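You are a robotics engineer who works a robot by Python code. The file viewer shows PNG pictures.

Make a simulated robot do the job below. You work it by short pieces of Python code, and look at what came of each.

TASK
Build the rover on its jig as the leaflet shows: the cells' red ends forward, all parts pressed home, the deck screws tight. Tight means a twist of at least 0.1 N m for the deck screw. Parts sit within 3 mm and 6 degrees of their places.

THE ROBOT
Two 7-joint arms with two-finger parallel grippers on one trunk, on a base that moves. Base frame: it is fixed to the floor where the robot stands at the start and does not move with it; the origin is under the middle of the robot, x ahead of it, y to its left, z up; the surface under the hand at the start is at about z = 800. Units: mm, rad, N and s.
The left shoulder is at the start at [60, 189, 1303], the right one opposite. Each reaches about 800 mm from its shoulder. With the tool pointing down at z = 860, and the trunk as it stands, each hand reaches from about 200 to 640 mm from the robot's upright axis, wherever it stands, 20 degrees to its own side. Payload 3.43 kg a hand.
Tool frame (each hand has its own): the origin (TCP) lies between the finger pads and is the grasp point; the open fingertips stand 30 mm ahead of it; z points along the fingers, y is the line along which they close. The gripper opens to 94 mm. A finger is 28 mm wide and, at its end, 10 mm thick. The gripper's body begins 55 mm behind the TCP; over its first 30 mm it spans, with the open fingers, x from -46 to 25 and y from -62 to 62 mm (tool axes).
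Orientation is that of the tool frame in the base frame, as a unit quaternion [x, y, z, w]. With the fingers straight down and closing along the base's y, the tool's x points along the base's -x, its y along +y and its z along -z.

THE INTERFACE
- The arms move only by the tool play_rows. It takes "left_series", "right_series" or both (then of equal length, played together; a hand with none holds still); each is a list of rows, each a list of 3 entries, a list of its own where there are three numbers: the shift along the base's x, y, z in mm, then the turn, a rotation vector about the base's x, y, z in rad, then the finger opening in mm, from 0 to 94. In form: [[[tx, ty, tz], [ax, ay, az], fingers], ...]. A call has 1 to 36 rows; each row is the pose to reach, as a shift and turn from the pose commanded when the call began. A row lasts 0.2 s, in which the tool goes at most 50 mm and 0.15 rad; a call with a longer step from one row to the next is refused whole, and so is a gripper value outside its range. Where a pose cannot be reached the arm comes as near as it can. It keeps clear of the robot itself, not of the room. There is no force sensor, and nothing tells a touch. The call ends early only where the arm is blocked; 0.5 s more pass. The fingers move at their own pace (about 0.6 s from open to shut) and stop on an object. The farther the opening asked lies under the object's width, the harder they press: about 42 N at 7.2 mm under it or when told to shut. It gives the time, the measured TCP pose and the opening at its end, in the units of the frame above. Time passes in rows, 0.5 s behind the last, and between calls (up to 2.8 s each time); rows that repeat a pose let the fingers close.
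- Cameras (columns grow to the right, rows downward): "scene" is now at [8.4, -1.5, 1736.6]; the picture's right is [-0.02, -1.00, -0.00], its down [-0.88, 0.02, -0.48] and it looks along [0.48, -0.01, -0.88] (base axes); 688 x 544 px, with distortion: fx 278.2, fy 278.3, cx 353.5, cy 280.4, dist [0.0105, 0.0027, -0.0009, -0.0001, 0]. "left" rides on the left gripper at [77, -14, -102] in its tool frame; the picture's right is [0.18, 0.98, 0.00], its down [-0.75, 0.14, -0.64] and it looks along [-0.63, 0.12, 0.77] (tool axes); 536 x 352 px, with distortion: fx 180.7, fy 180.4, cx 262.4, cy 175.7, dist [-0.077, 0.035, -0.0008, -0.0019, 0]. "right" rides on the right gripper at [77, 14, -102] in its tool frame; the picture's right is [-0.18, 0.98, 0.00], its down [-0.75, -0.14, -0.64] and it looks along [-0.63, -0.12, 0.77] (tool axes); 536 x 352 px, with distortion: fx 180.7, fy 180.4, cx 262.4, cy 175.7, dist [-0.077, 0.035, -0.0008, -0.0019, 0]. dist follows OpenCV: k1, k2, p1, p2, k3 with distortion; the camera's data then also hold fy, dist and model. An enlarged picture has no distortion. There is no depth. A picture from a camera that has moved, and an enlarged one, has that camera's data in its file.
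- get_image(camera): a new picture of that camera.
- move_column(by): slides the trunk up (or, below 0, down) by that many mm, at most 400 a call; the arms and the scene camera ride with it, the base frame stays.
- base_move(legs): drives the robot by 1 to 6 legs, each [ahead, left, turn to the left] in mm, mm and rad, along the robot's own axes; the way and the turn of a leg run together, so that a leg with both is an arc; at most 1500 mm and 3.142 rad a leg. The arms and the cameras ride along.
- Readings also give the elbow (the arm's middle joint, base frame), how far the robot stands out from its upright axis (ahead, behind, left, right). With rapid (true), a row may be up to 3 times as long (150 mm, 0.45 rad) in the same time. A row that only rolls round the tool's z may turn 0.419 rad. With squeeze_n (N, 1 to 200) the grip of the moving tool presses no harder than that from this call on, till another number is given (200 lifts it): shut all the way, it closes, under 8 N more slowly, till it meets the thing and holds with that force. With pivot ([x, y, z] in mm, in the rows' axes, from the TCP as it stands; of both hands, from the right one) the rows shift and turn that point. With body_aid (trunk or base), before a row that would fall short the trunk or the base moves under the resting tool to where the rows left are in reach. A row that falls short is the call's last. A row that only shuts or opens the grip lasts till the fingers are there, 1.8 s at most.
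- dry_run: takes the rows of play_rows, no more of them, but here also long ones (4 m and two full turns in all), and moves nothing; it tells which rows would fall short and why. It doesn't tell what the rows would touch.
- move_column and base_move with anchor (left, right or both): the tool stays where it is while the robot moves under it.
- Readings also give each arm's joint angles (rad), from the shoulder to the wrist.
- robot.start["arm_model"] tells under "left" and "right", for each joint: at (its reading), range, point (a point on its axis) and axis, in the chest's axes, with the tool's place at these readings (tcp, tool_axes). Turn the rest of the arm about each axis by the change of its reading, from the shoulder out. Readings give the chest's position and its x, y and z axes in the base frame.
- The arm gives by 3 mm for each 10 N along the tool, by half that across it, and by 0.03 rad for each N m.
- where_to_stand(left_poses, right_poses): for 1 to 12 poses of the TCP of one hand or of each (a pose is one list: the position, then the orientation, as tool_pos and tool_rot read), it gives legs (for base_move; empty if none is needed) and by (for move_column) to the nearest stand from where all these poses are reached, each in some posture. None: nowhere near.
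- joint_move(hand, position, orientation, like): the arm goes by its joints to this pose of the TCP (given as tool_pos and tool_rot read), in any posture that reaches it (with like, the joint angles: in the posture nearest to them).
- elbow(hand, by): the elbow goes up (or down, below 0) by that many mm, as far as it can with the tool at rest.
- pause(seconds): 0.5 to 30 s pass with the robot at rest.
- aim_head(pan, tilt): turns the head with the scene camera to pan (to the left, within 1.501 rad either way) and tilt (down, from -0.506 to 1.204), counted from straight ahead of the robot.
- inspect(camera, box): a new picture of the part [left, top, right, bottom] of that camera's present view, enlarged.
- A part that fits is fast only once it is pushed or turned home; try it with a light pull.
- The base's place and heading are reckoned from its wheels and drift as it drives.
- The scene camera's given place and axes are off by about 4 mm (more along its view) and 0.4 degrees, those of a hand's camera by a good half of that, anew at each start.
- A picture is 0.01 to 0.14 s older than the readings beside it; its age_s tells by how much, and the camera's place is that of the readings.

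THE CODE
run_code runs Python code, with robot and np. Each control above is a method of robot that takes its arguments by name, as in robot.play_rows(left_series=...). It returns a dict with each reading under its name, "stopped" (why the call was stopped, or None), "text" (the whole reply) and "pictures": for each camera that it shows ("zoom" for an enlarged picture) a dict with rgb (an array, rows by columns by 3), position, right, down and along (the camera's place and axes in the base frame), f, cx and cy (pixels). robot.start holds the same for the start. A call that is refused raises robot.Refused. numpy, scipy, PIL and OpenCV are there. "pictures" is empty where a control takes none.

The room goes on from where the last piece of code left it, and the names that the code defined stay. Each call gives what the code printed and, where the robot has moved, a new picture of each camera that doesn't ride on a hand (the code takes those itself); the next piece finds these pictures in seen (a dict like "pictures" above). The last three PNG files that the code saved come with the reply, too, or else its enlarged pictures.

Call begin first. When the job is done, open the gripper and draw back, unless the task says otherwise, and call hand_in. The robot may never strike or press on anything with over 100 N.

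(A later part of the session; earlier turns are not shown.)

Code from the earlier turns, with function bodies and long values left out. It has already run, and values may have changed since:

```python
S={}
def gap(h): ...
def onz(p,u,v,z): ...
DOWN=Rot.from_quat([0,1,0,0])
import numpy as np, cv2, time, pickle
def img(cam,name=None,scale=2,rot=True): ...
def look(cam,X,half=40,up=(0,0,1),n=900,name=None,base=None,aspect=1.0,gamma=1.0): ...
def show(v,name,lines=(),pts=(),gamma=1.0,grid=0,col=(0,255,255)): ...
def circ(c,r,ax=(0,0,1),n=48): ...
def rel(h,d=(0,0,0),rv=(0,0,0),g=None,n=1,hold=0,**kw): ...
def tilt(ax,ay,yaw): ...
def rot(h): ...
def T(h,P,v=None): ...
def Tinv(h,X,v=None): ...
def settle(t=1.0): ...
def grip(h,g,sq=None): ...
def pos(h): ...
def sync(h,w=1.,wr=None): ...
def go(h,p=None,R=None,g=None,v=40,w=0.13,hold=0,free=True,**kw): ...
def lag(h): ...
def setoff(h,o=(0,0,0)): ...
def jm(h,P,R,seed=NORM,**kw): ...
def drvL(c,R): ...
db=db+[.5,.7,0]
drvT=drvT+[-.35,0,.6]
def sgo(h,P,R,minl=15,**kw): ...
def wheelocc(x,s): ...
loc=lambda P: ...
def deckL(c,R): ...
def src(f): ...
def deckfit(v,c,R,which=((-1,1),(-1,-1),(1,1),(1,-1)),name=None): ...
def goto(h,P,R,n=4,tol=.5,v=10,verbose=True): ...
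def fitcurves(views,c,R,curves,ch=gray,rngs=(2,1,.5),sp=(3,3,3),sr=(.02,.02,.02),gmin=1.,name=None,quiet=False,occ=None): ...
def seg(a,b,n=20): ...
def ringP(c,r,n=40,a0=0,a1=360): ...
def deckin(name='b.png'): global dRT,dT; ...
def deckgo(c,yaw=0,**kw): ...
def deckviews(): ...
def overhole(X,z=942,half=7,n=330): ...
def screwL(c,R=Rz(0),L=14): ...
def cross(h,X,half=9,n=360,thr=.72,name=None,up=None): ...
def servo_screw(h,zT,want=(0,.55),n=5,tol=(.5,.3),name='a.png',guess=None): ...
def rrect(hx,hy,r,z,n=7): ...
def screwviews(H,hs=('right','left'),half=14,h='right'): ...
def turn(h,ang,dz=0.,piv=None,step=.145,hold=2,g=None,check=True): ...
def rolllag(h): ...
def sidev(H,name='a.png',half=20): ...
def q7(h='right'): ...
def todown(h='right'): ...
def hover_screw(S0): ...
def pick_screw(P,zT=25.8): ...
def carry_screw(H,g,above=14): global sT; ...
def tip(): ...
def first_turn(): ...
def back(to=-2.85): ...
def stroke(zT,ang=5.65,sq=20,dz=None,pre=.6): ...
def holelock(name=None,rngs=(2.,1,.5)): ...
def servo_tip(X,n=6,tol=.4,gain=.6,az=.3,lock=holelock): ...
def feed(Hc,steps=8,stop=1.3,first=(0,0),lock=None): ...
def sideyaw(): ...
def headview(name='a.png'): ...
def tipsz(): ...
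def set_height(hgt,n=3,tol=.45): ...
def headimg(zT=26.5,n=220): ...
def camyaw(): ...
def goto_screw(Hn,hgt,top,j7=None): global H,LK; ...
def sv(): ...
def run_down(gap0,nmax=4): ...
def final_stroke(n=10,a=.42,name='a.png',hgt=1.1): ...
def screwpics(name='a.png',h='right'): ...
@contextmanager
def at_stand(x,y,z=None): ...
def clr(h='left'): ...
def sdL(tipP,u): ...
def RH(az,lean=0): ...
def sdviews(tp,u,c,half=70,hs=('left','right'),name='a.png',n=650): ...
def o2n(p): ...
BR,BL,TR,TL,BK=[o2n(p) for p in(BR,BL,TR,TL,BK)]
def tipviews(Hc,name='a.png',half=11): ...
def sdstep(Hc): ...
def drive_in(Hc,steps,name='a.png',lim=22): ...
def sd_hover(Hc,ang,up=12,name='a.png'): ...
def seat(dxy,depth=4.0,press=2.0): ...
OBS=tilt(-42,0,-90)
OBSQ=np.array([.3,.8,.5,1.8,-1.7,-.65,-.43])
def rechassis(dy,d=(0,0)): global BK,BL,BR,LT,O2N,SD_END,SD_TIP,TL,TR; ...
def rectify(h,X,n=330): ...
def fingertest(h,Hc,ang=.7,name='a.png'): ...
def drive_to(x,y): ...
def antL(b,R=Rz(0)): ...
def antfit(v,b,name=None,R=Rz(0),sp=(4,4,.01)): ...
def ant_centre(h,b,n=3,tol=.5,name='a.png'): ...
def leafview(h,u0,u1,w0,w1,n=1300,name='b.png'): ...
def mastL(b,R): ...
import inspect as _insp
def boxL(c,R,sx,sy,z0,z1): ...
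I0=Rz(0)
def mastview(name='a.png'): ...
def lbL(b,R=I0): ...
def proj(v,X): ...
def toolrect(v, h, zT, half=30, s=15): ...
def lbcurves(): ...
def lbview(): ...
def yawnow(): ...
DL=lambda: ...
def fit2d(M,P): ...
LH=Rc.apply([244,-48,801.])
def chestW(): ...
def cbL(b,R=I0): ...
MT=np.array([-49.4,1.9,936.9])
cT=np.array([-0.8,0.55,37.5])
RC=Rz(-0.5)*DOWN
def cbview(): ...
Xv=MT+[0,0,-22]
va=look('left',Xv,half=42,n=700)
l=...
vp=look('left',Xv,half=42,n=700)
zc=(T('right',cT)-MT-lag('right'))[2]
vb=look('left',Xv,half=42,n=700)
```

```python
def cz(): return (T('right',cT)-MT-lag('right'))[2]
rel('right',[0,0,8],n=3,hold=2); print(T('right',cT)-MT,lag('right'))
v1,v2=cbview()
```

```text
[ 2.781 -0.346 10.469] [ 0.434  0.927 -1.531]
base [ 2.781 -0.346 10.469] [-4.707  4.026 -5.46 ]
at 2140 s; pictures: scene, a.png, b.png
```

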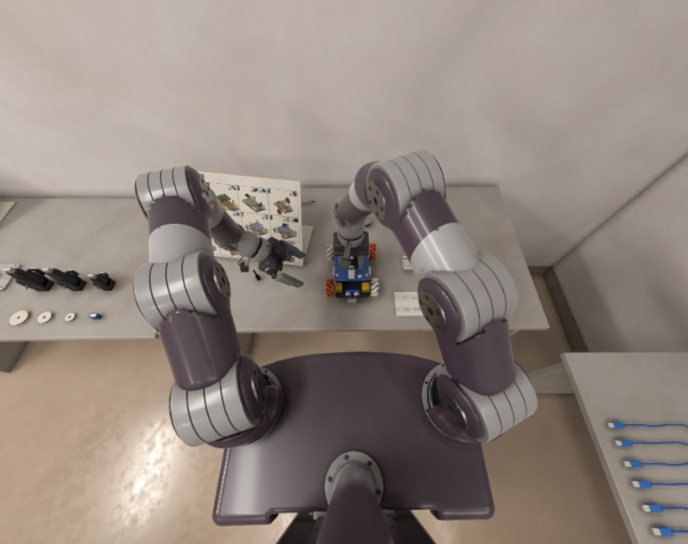

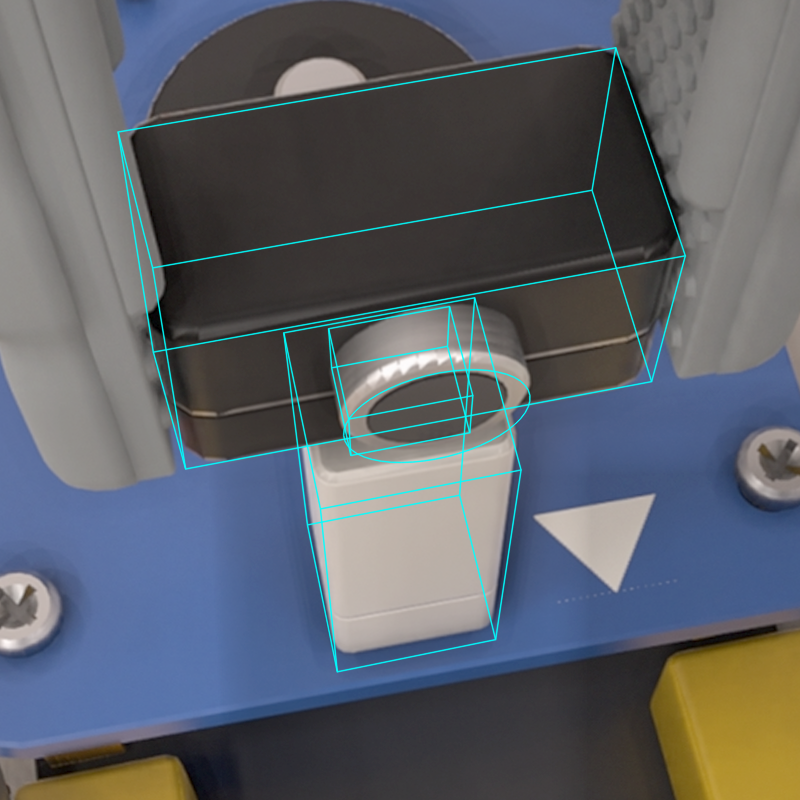

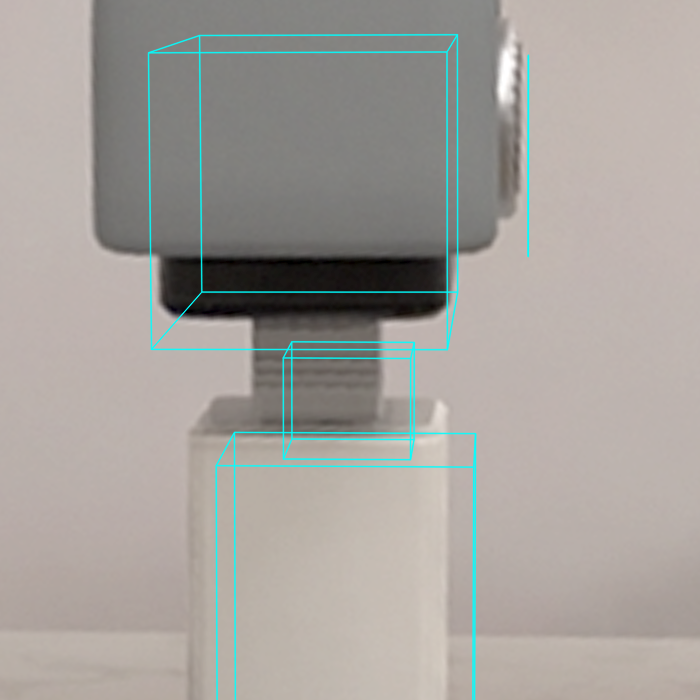

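```python
rel('right',[0,0,10],n=3,hold=1); print(T('right',cT)-MT,lag('right'))
rel('right',[-0.2,0.3,-11],n=4,hold=1); print(T('right',cT)-MT,lag('right'))
for k in range(4):
    rel('right',[0,0,-2.2],n=1,hold=1); l=lag('right'); print(T('right',cT)-MT,l)
    if l[2]>3.0: break
for k in range(7):
    rel('right',[0,0,-1.5],n=1,hold=1); l=lag('right'); print(T('right',cT)-MT,l)
    if l[2]>7.3: break
settle(0.6)
vp=look('left',Xv,half=42,n=700); show(vp,'a.png',gamma=0.7)
rel('right',[0,0,1.0-cz()],n=3,hold=1); print(T('right',cT)-MT,lag('right'))
va=look('left',Xv,half=42,n=700); show(va,'b.png',gamma=0.7)
rel('right',[0,0,3.3-cz()],n=2,hold=2); print(T('right',cT)-MT,lag('right'))
vb=look('left',Xv,half=42,n=700); show(vb,'c.png',gamma=0.7)
```

```text
[ 2.493  0.505 21.321] [ 0.111  1.765 -0.679]
[1.9   0.229 9.606] [-0.245  1.202 -1.394]
[2.552 0.529 8.025] [ 0.339  1.47  -0.776]
[ 2.064 -0.671  5.494] [-0.046  0.317 -1.105]
[ 1.971 -0.142  3.88 ] [-0.218  0.85  -0.52 ]
[1.883 0.101 1.017] [-0.225  1.165 -1.181]
[1.513 0.665 2.338] [-0.679  1.684  1.638]
[1.463 0.062 1.742] [-0.743  1.037  2.542]
[ 0.78  -0.709  1.464] [-1.423  0.278  3.764]
[ 1.54  -0.149  2.807] [-0.601  0.847  6.608]
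[2.219 0.668 2.838] [-0.013  1.652  8.137]
[ 1.48  -0.979  0.926] [-0.721  0.007 -0.076]
[0.276 0.344 0.803] [-1.841  1.355 -2.495]
at 2150 s; pictures: scene, a.png, b.png, c.png
```

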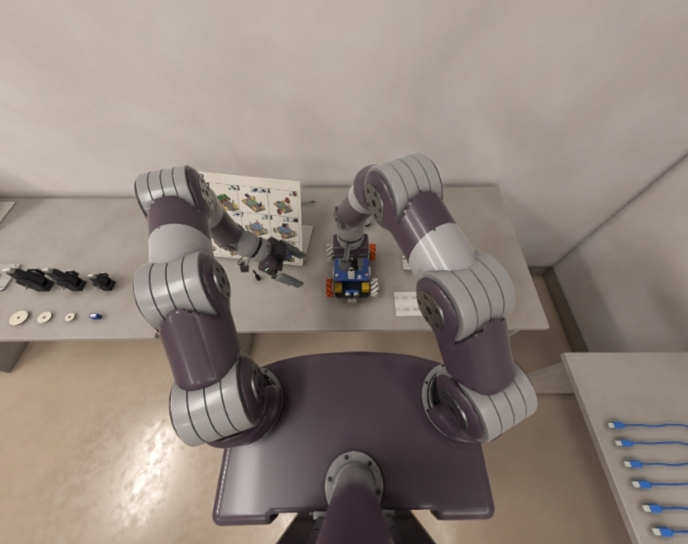

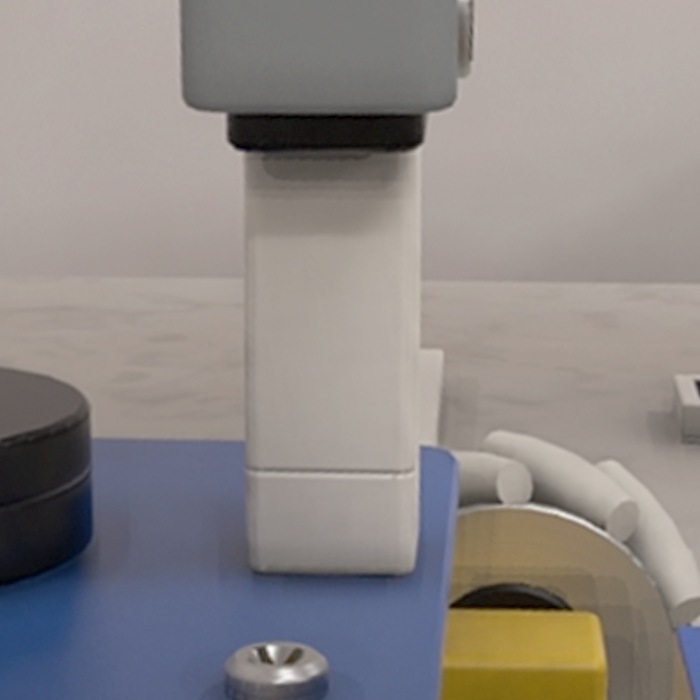

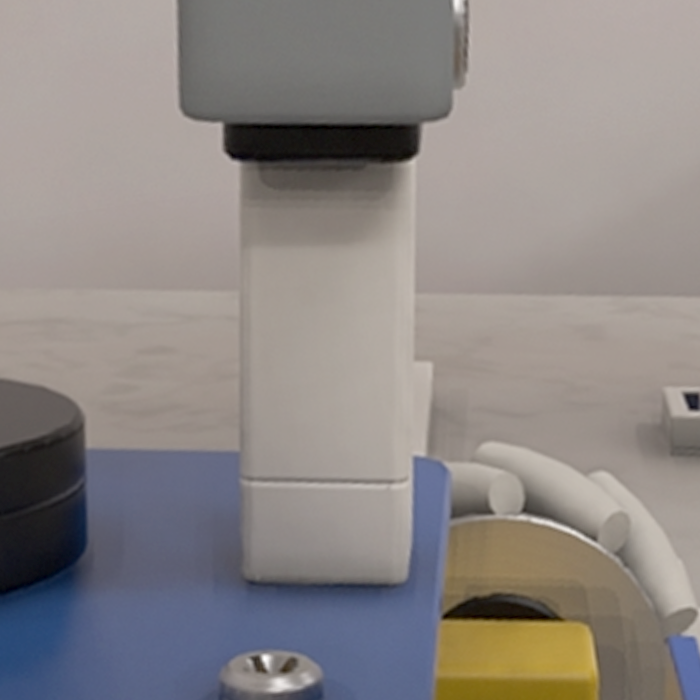

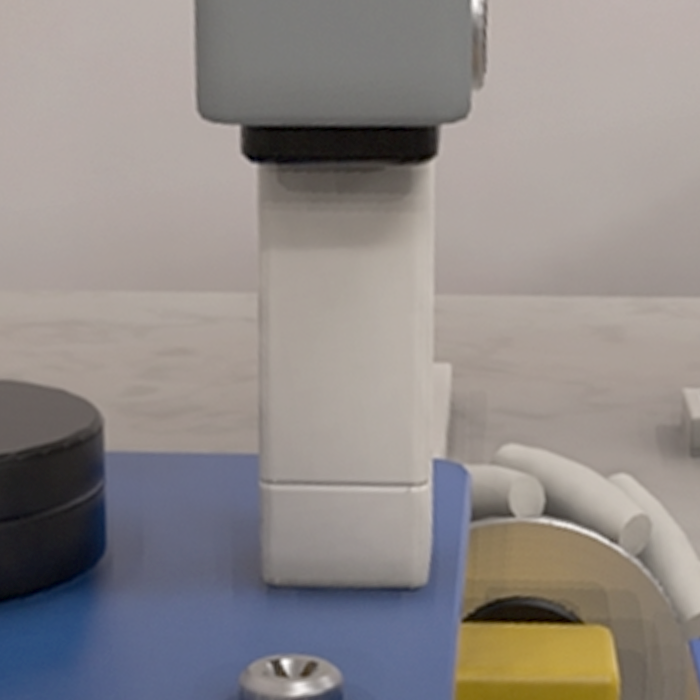

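```python
rel('right',[0,0,4.1-cz()],n=2,hold=3); print(T('right',cT)-MT,lag('right'))
vb=look('left',Xv,half=42,n=700); show(vb,'c.png',gamma=0.7)
```

```text
[0.48  0.795 2.496] [-1.713  1.766 -1.606]
at 2151 s; pictures: scene, c.png
```

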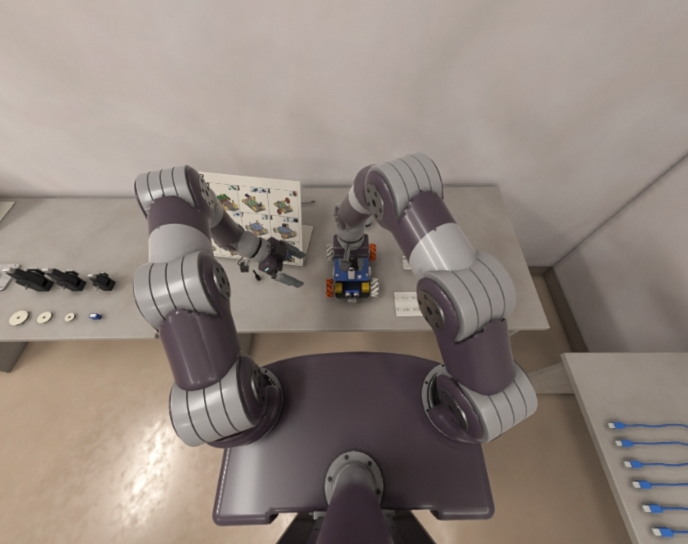

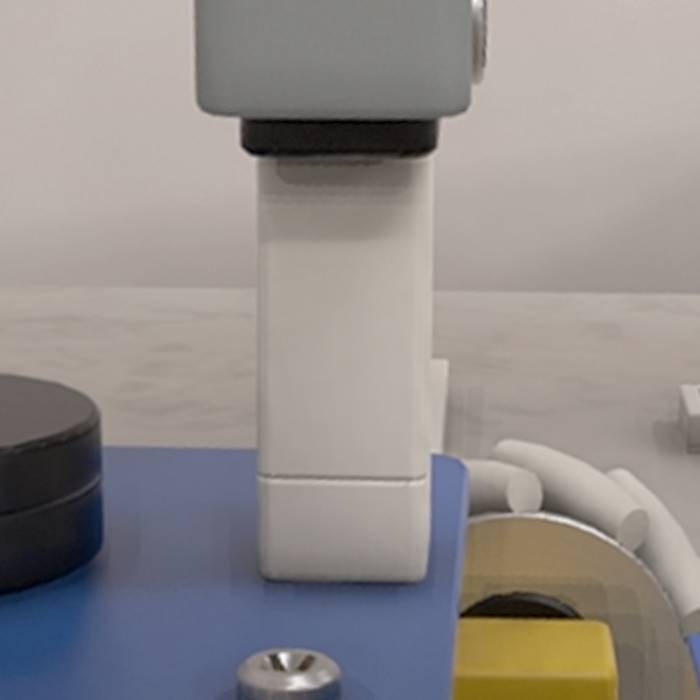

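```python
rel('right',[0,0,-4.5-cz()],n=4,hold=2); print(T('right',cT)-MT,lag('right'))
rel('right',[0,0,1.2-cz()],n=3,hold=1); print(T('right',cT)-MT,lag('right'))
grip('right',60)
go('right',pos('right')+[0,0,50],RC,v=25)
vb=look('left',MT+[0,0,-10],half=50,n=700); show(vb,'c.png',gamma=0.7)
go('right',[-20,0,1040],DOWN,v=40)
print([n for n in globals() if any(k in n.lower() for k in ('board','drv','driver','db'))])
```

```text
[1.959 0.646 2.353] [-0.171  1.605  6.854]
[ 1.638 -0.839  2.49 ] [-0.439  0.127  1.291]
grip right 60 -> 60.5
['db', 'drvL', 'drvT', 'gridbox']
at 2156 s; pictures: scene, c.png
```

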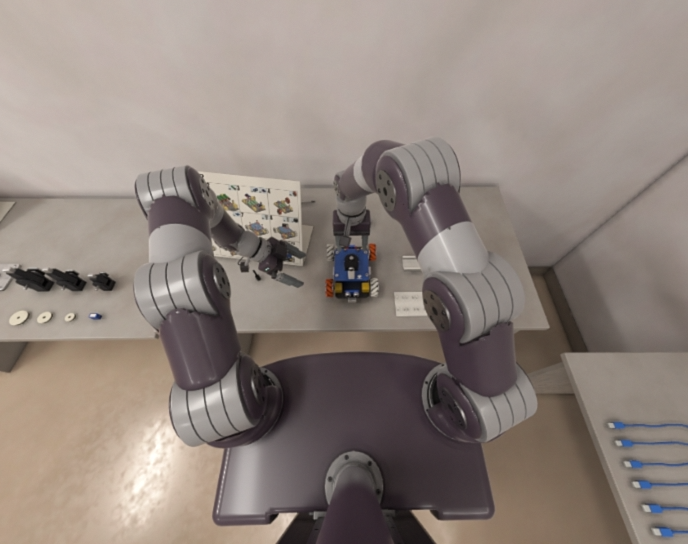

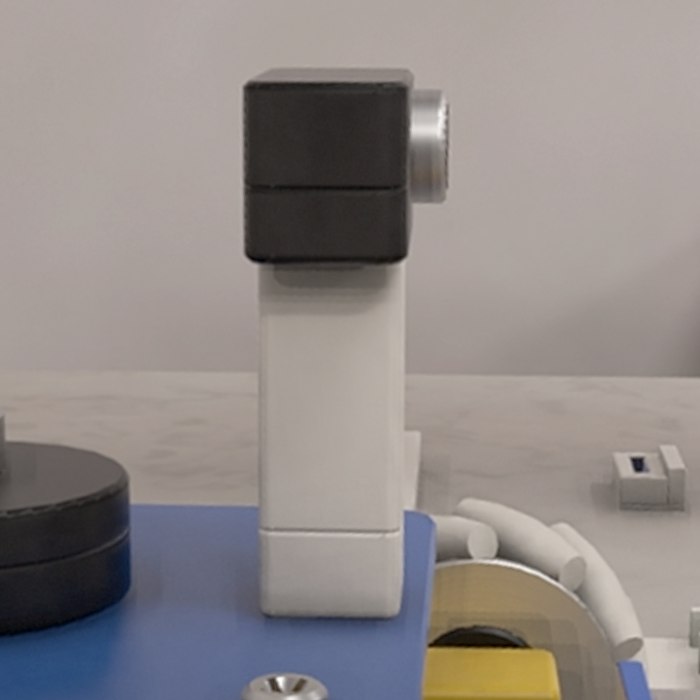

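```python
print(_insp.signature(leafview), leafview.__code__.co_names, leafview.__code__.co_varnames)
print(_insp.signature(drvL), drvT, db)
import glob, os
print(sorted(glob.glob('*.png'),key=os.path.getmtime))
print(BR,BL,TR,TL)
```

```text
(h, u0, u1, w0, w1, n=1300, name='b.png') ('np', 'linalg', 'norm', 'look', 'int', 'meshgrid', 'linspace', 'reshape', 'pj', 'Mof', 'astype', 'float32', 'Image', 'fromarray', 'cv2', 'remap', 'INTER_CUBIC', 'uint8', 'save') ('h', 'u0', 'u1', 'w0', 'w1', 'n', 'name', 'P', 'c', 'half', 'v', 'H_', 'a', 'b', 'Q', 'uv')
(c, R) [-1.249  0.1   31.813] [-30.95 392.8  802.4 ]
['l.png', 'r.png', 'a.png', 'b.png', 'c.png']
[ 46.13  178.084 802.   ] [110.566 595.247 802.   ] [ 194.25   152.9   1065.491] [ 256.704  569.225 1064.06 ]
at 2156 s; pictures: none, as the robot has not moved
```

```python
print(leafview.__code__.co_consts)
sgo('left',[-120,230,1050],OBS)
r=jm('left',[-130,300,1060],DOWN)
sgo('left',[-70,370,1030],tilt(0,-25,-10)) 
print(rot('left').apply([0,0,1]),pos('left'))
v=img('left','l.png')
```

```text
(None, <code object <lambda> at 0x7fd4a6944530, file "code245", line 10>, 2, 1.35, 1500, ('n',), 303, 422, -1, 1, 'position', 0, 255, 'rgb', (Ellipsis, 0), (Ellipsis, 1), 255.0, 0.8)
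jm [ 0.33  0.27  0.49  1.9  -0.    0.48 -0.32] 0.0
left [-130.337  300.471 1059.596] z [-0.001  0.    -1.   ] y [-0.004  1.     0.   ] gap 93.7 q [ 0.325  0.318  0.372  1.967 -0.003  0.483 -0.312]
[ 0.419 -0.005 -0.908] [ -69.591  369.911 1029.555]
at 2162 s; pictures: scene, l.png
```

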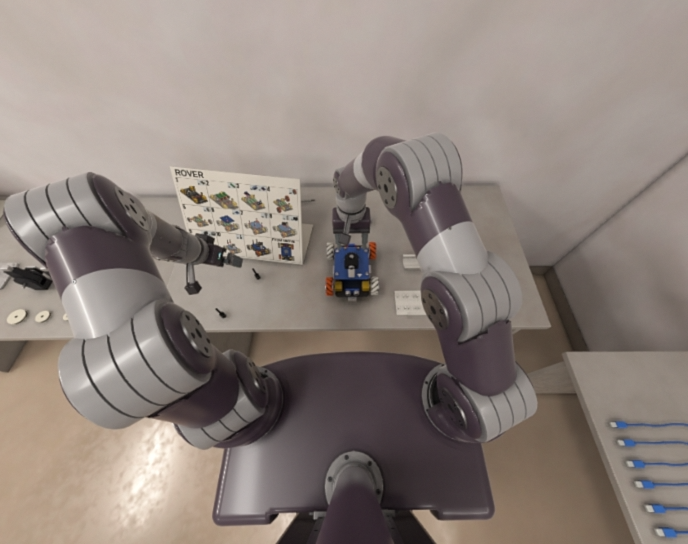

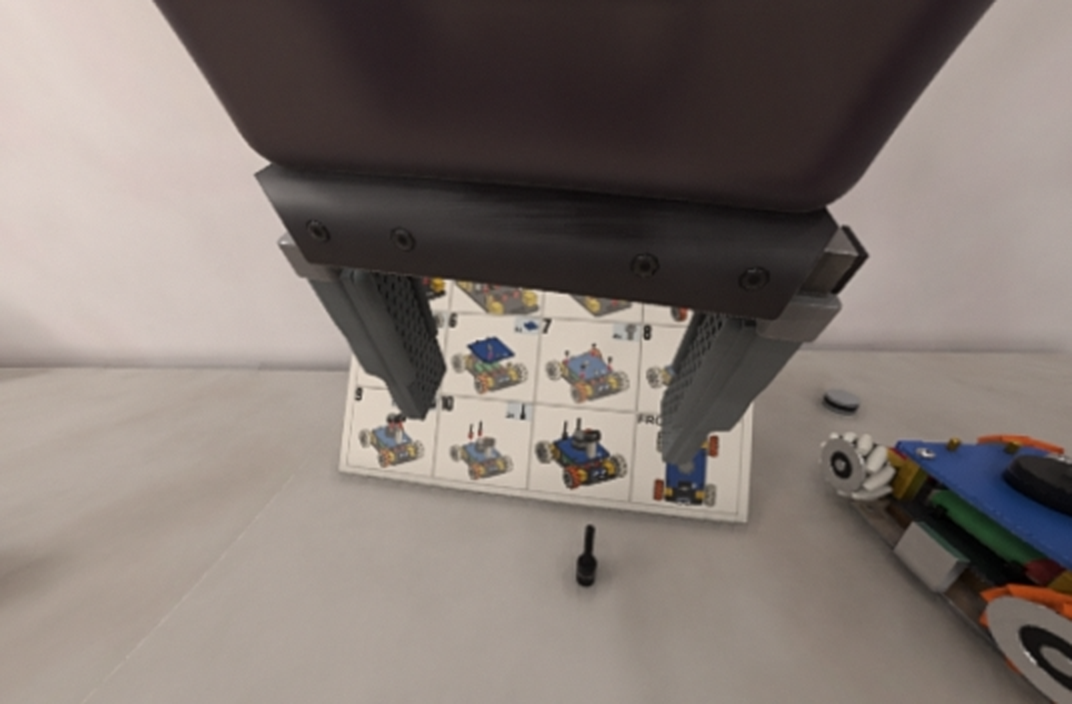

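```python
def LP(u,w):
    # u 0..1 left->right, w 0..1 bottom->top
    return BL+(BR-BL)*u+(TL-BL)*w
v=look('left',LP(0.5,0.16),half=215,n=1600,aspect=0.33); show(v,'a.png',gamma=0.8)
sgo('left',[-30,330,1130],tilt(0,-25,-10)); settle(0.4)
v=look('left',LP(0.62,0.72),half=62,n=1100,aspect=0.85); show(v,'b.png',gamma=0.8)
v=look('left',LP(0.86,0.72),half=62,n=1100,aspect=0.85); show(v,'c.png',gamma=0.8)
```

```text
Traceback (most recent call last):
  File "code295", line 5, in <module>
    sgo('left',[-30,330,1130],tilt(0,-25,-10)); settle(0.4)
                                                ~~~~~~^^^^^
  File "code36", line 3, in settle
    upd(robot.pause(seconds=t))
        ~~~~~~~~~~~^^^^^^^^^^^
Refused: 0.4 is not a number from 0.5 to 30
at 2163 s; pictures: scene, a.png
```

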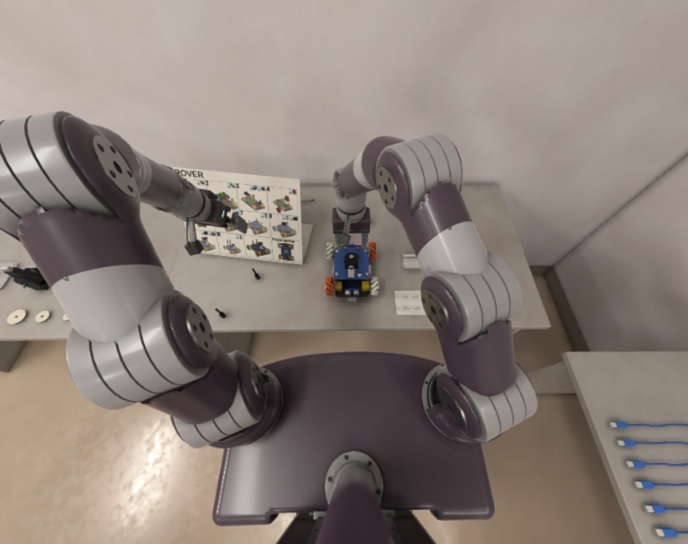

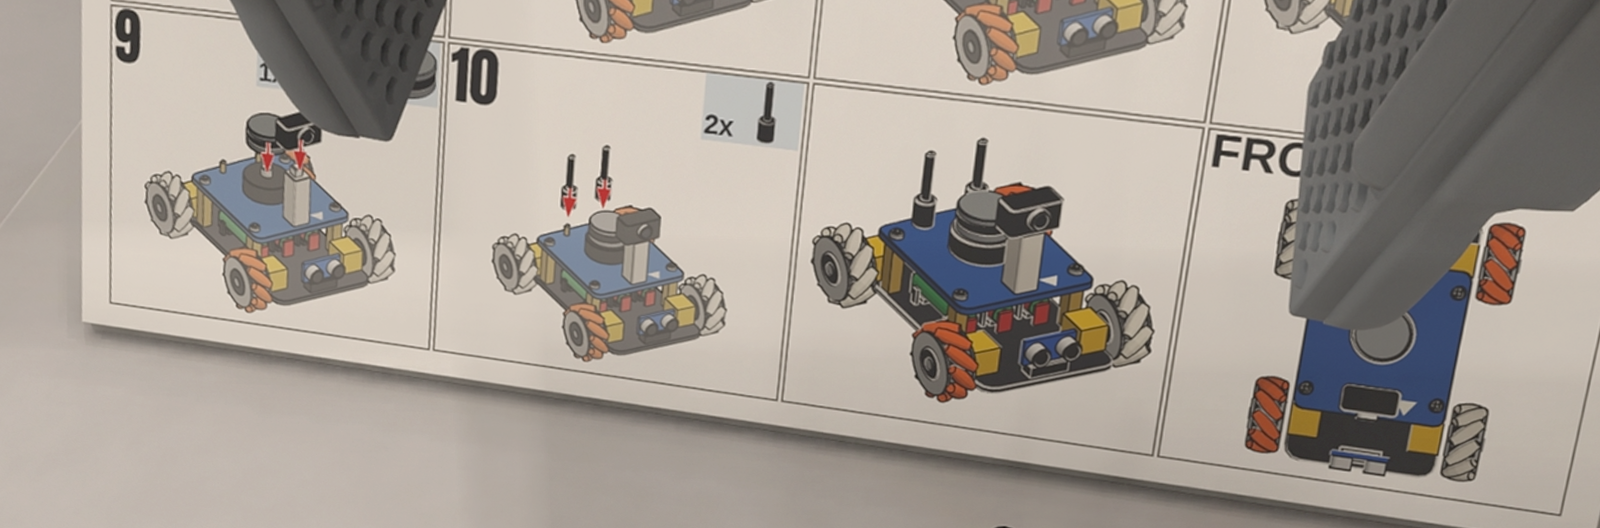

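```python
settle(0.5)
v=look('left',LP(0.62,0.72),half=62,n=1100,aspect=0.85); show(v,'b.png',gamma=0.8)
v=look('left',LP(0.86,0.16),half=62,n=1100,aspect=0.85); show(v,'c.png',gamma=0.8)
```

```text
at 2164 s; pictures: scene, b.png, c.png
```

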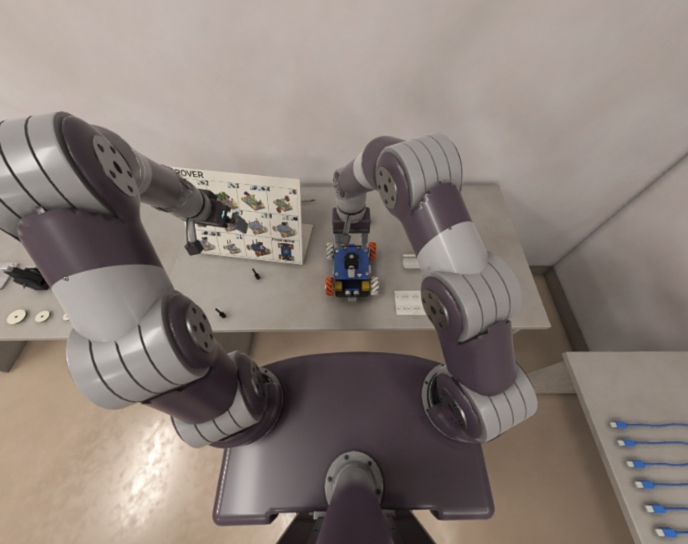

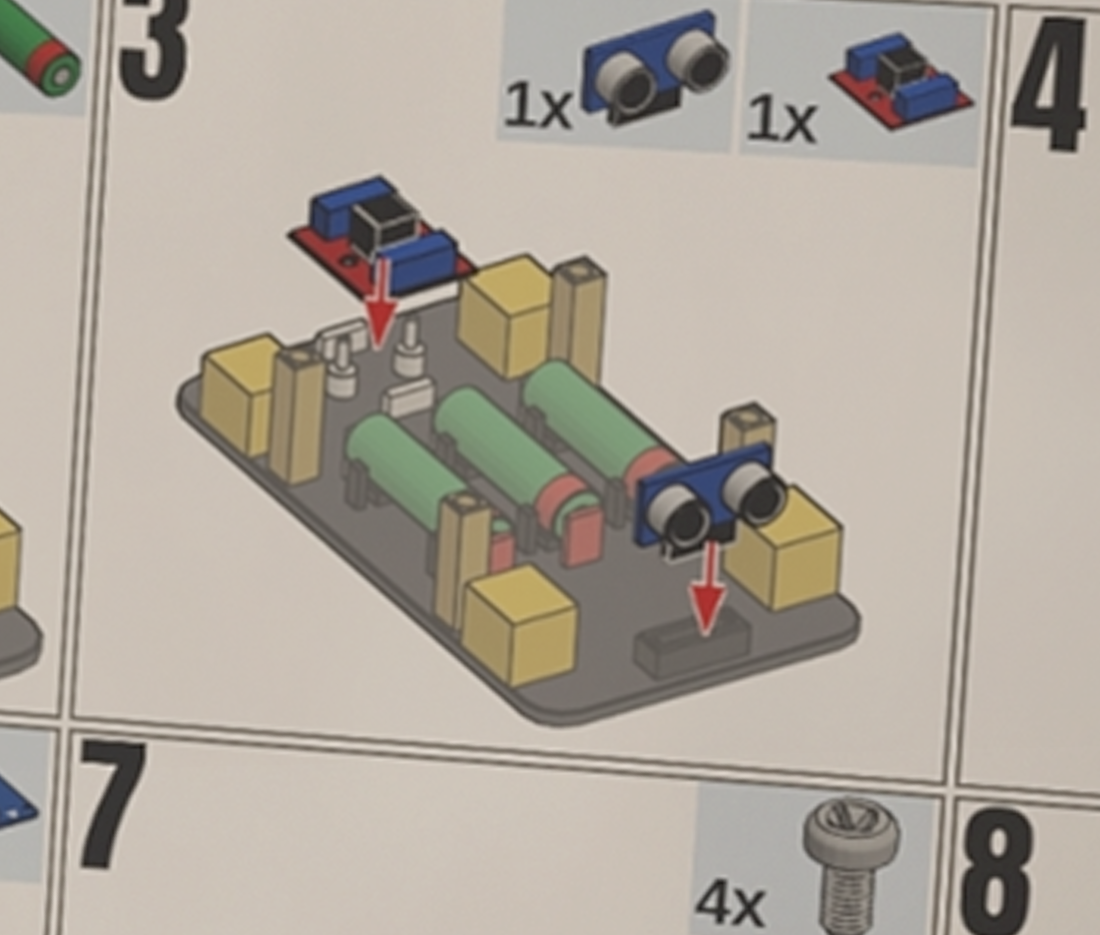

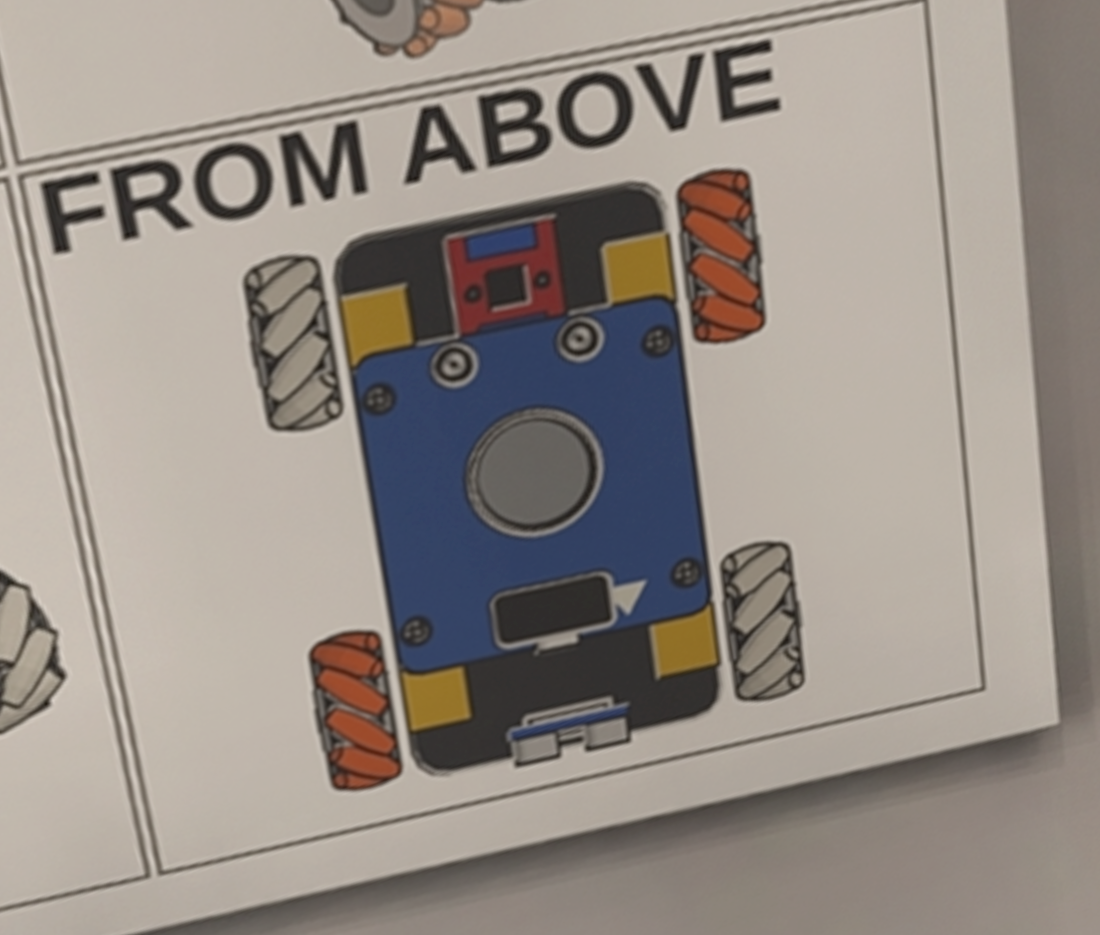

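```python
sgo('left',[-270,420,1130],DOWN)
go('right',[-60,-100,1060],DOWN,g=94,v=40)
drive_to(-290,0)
settle(0.5); setoff('left'); setoff('right'); sync('left'); sync('right')
print(pos('left'),pos('right')); clr('left')
go('right',[LH[0]+5,LH[1],940],DOWN,v=40); settle(0.5)
vA=look('right',LH+[0,0,10],half=45,n=900); show(vA,'a.png',gamma=0.6)
go('right',[LH[0]-30,LH[1],890],DOWN,v=40); settle(0.5)
vB=look('right',LH+[0,0,10],half=45,n=900); show(vB,'b.png',gamma=0.6)
print(S['right_joint angles'],pos('right'))
```

```text
None [207.4, -101.1, 0.193]
[-286.   -3. 1238.]
[ -42.14   410.339 1134.313] [ 160.773 -111.262 1059.137]
[ 0.91  0.    0.4   2.07  0.    0.67 -0.91] (leaflet gap, lowest z, farthest x) {'fing': (237, 1104, -27), 'body': (251, 1189, 4), 'cam': (357, 1216, -100), 'wrist': (287, 1211, 6), 'fore': (339, 1290, 5), 'upper': (471, 1332, -102)}
[-0.302, 1.058, 0.305, 1.288, 0.0, 0.49, 0.293] [211.18  -61.038 887.015]
at 2174 s; pictures: scene, a.png, b.png
```

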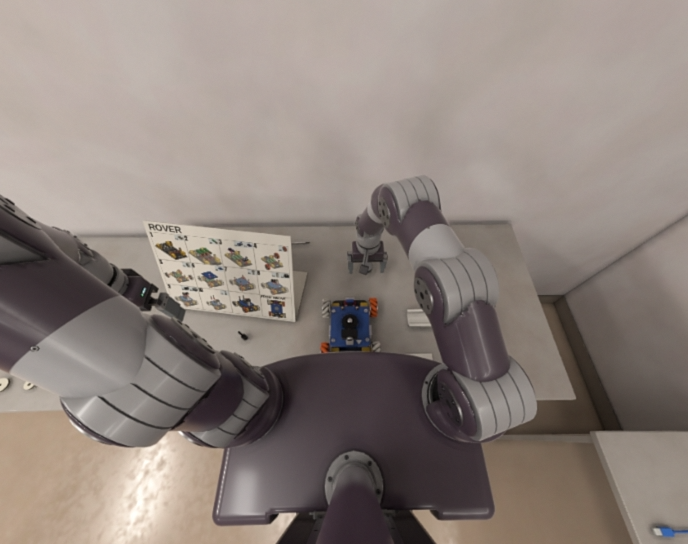

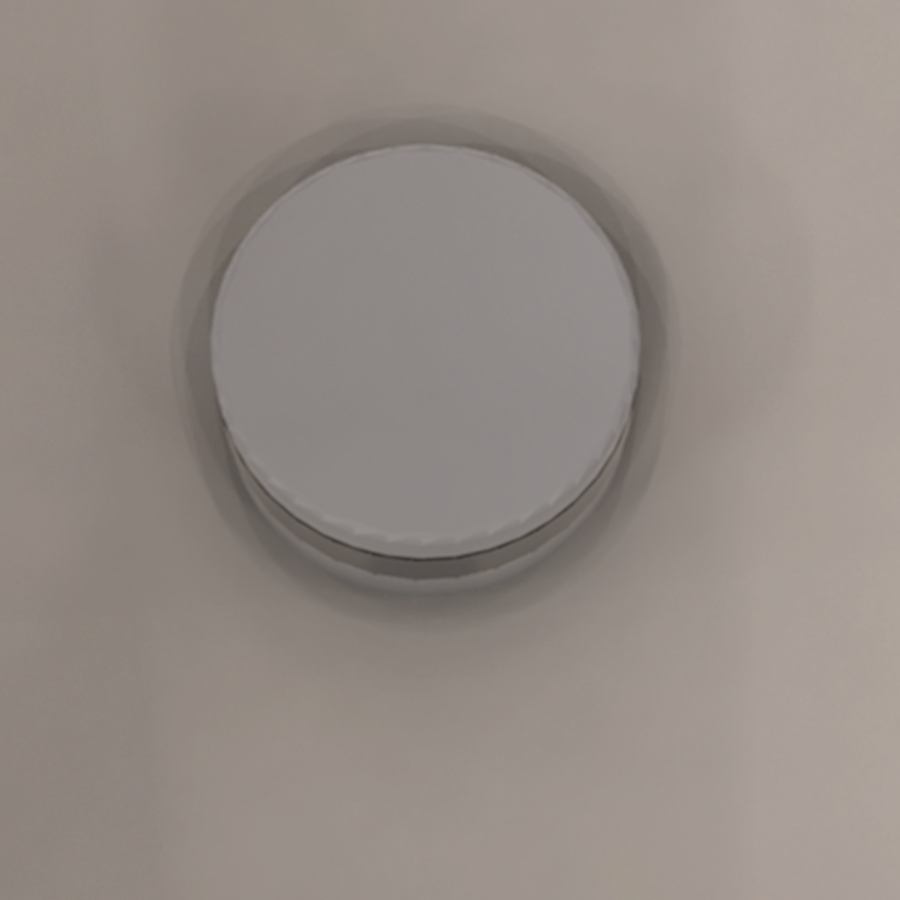

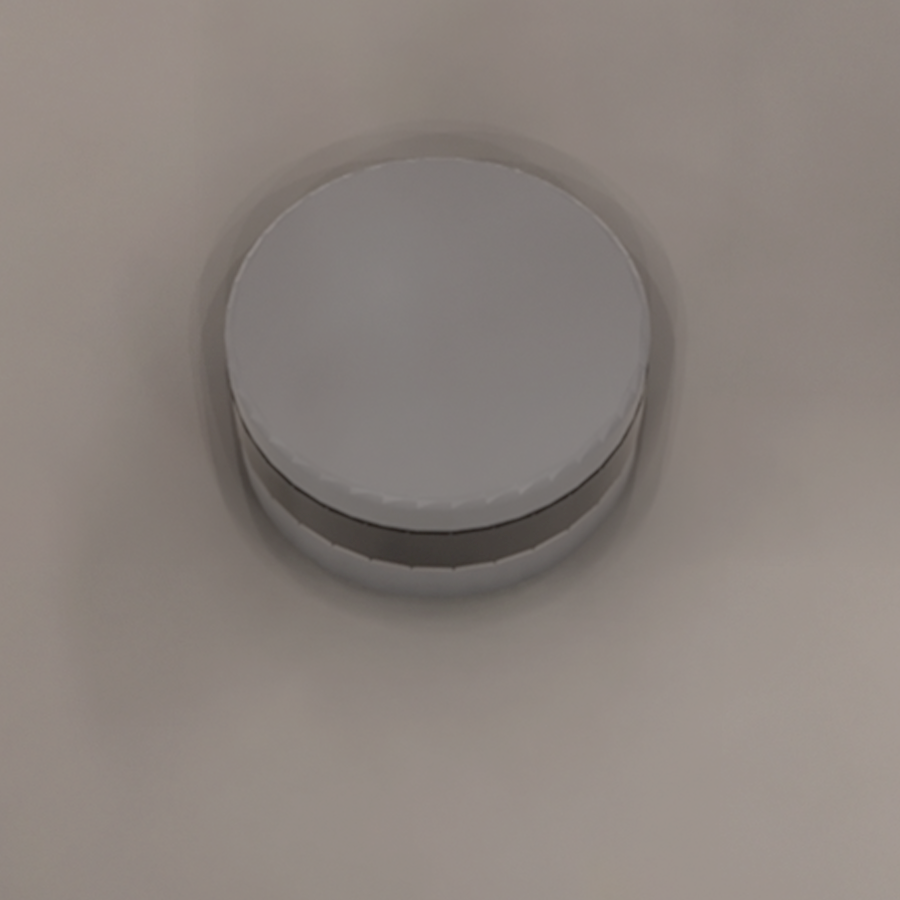

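```python
for v,pts in ((vA,[(210,345),(641,345),(425,144),(425,544)]),(vB,[(225,330),(652,330),(438,157),(438,506)])):
    for z in (814,817,820):
        P=np.array([onz(v,*p,z) for p in pts])
        print(z, 'dia y',np.linalg.norm(P[0]-P[1]).round(1),'dia x',np.linalg.norm(P[2]-P[3]).round(1),'c',((P[2]+P[3])/2).round(1))
for z in (799,801,803):
    print(z,onz(vA,425,592,z),onz(vB,438,596,z))
```

```text
814 dia y 43.2 dia x 43.1 c [251.4 -64.  814. ]
817 dia y 42.6 dia x 42.5 c [250.2 -63.8 817. ]
820 dia y 42.0 dia x 41.9 c [249.1 -63.5 820. ]
814 dia y 43.5 dia x 43.2 c [253.7 -64.9 814. ]
817 dia y 42.8 dia x 42.5 c [251.7 -64.6 817. ]
820 dia y 42.0 dia x 41.8 c [249.6 -64.2 820. ]
799 [229.931 -58.489 799.   ] [230.489 -60.812 799.   ]
801 [229.383 -58.371 801.   ] [229.465 -60.644 801.   ]
803 [228.834 -58.253 803.   ] [228.44  -60.476 803.   ]
at 2174 s; pictures: none, as the robot has not moved
```

```python
LH=np.array([249.8,-64.0,801.])
def lhL(b,R=I0):
    ax=R.apply([0,0,1])
    return [circ(b,21,ax),circ(b+18*ax,21,ax)]
go('right',LH+[0,-0.55,70],DOWN,g=64,v=30)
go('right',LH+[0,-0.55,39],DOWN,v=20); settle(0.5)
print(Tinv('right',LH),S['right_joint angles'])
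v=look('right',LH+[0,0,12],half=45,n=900); show(v,'a.png',lines=lhL(LH),gamma=0.7)
```

```text
[-0.426  2.085 37.496] [-0.272, 1.323, 0.209, 1.009, -0.002, 0.604, 0.264]
at 2176 s; pictures: scene, a.png
```

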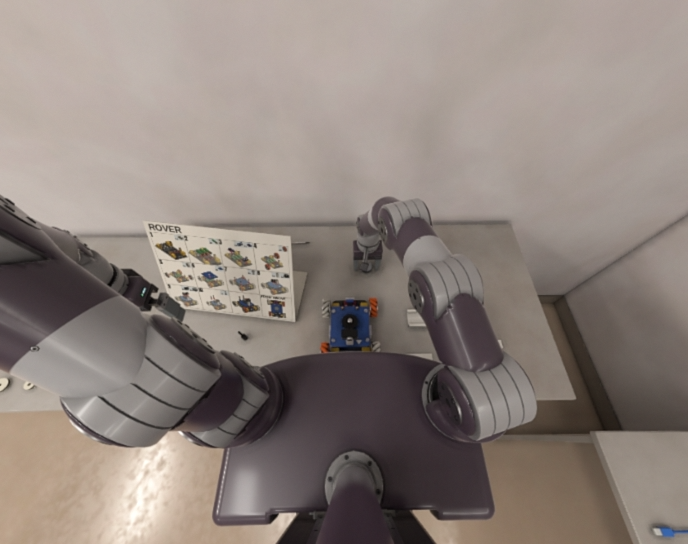

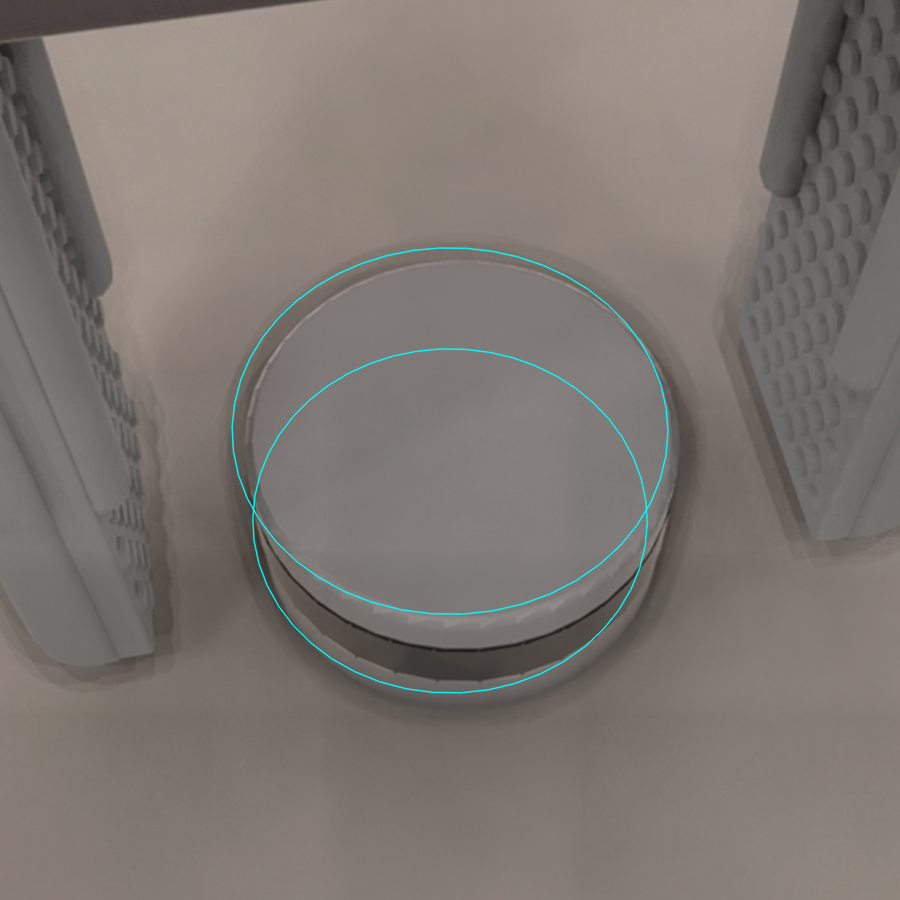

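```python
rel('right',[-0.6,0,-3.5],n=2,hold=2); print(Tinv('right',LH),lag('right'))
grip('right',0,sq=10); grip('right',0,sq=200); print(lag('right'))
hT=Tinv('right',LH+[-0.8,0,-1]); print(hT); hT[1]=0.55
go('right',pos('right')+[0,0,25],DOWN,v=20)
v=look('right',T('right',hT)+[0,0,12],half=40,n=900); show(v,'a.png',lines=lhL(T('right',hT)),gamma=0.7)
go('right',[190,-70,1060],DOWN,v=45)
drive_to(-470,-10)
settle(0.5); setoff('left'); setoff('right'); sync('left'); sync('right')
print(pos('left'),pos('right'),gap('right'))
```

```text
[-1.168  1.256 33.916] [-0.454 -0.603 -1.577]
grip right 0 -> 41.1
grip right 0 -> 40.5
[-1.133 -1.184 -2.281]
[-1.097  1.913 34.205]
None [32.9, -146.3, 0.191]
[-465.   -9. 1238.]
[-220.613  403.784 1134.13 ] [  12.054  -79.654 1056.556] 40.5
at 2187 s; pictures: scene, a.png
```

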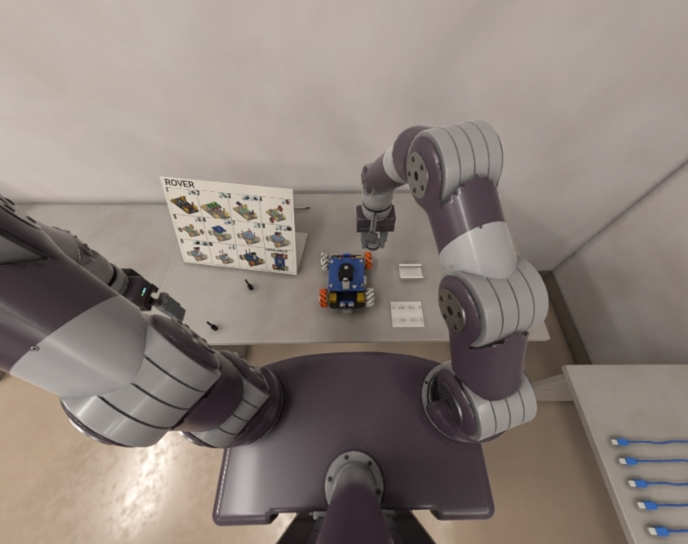

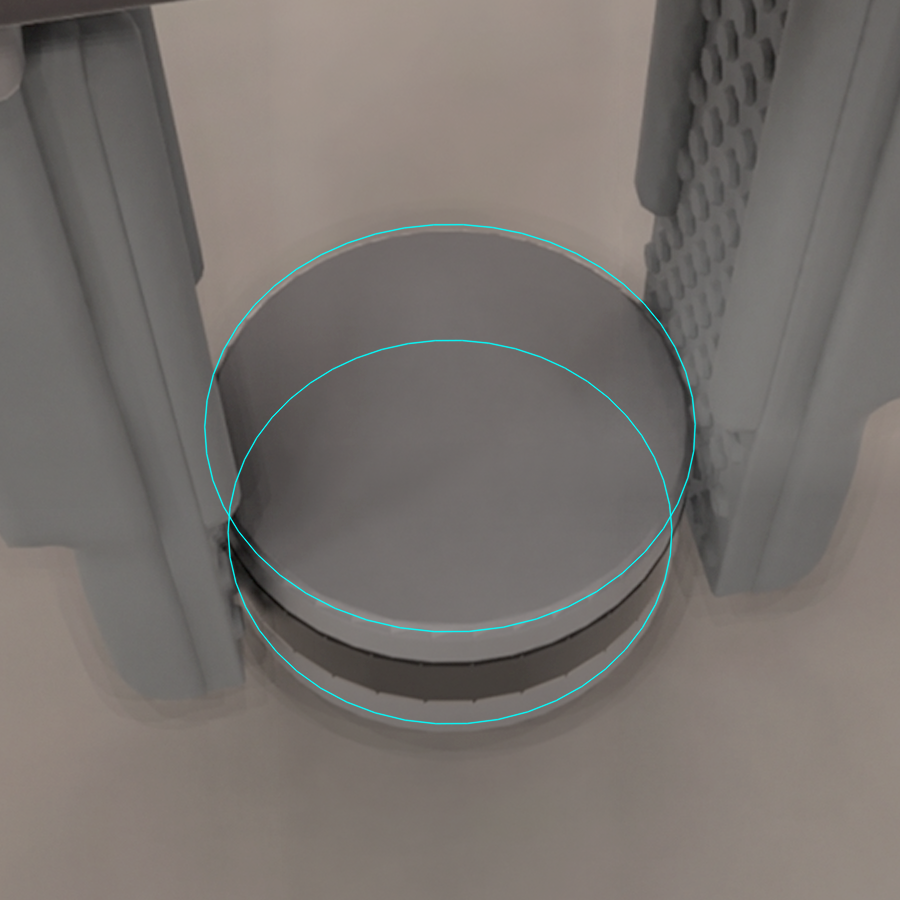

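```python
hT=np.array([-0.7,0.55,34.5])
go('right',[70,0,1045],DOWN,v=40); settle(0.5)
v=look('right',np.array([5,0,890.]),half=80,n=900); show(v,'a.png',lines=DL(),gamma=0.8)
sgo('left',[-130,300,1070],DOWN)
r=jm('left',[-110,260,1050],OBS,seed=OBSQ)
```

```text
jm [ 0.66  0.68  0.13  1.98 -2.44 -0.98  0.34] 0.0
left [-110.196  260.011 1049.928] z [ 0.002 -0.668 -0.744] y [ 1.    -0.     0.003] gap 93.7 q [ 0.656  0.714  0.047  2.032 -2.435 -0.97   0.333]
at 2194 s; pictures: scene, a.png
```

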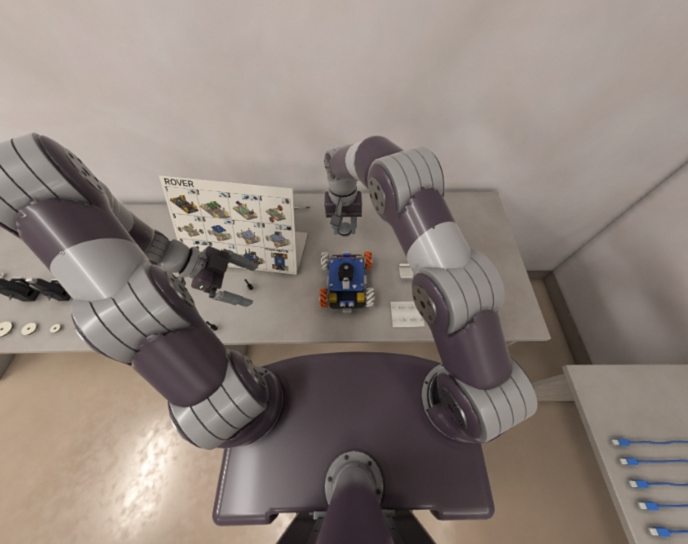

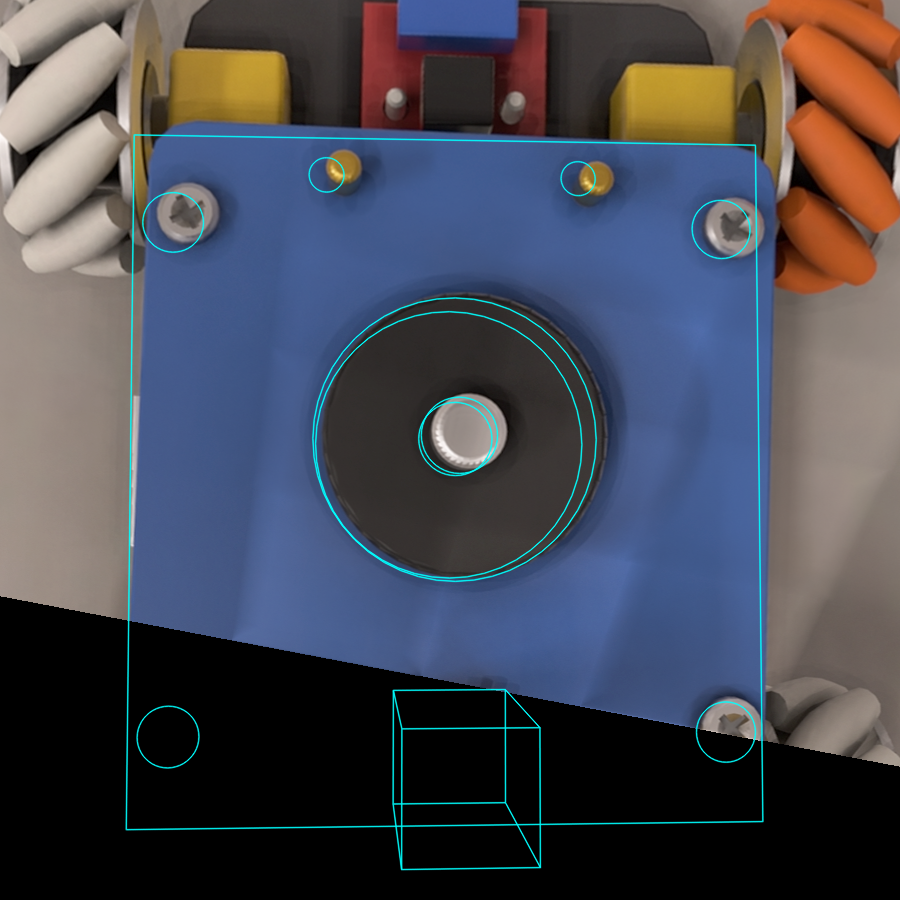

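```python
LP_=onz(v,469,431,912.9); PIN=[onz(v,344,167,898.4),onz(v,596,178,898.4)]
print(LP_,PIN)
LT_=np.array([LP_[0],LP_[1],902.9])
sgo('left',[-20,190,960],OBS); sgo('left',[-10,175,925],OBS)
go('right',LT_-DOWN.apply(hT)+[0,0,60],DOWN,v=30)
go('right',LT_-DOWN.apply(hT)+[0,0,19],DOWN,v=20); settle(0.5)
def lhview():
    Xb=T('right',hT); Rm=rot('right')*DOWN.inv()
    L=lhL(Xb,Rm)+lbL(LT_-[0,0,16])+[circ(p,3) for p in PIN]
    v1=look('right',LT_+[0,0,8],half=45,n=800); show(v1,'a.png',lines=L,gamma=0.7)
    v2=look('left',LT_+[0,0,8],half=34,n=850,aspect=0.75); show(v2,'b.png',lines=L,gamma=0.7)
    print('base',Xb-LT_, Rm.as_rotvec()*1000)
    return v1,v2
v1,v2=lhview(); print(S['right_joint angles'],S['left_joint angles'])
```

```text
[  6.819  -1.73  912.9  ] [array([ 53.439,  18.817, 898.4  ]), array([ 52.176, -25.134, 898.4  ])]
base [ 0.93   0.848 19.257] [-2.274  0.888 -4.519]
[-0.459, 0.862, 0.319, 1.372, -0.003, 0.588, 0.452] [0.346, 1.119, 0.084, 1.651, -2.155, -0.859, 0.363]
at 2198 s; pictures: scene, a.png, b.png
```

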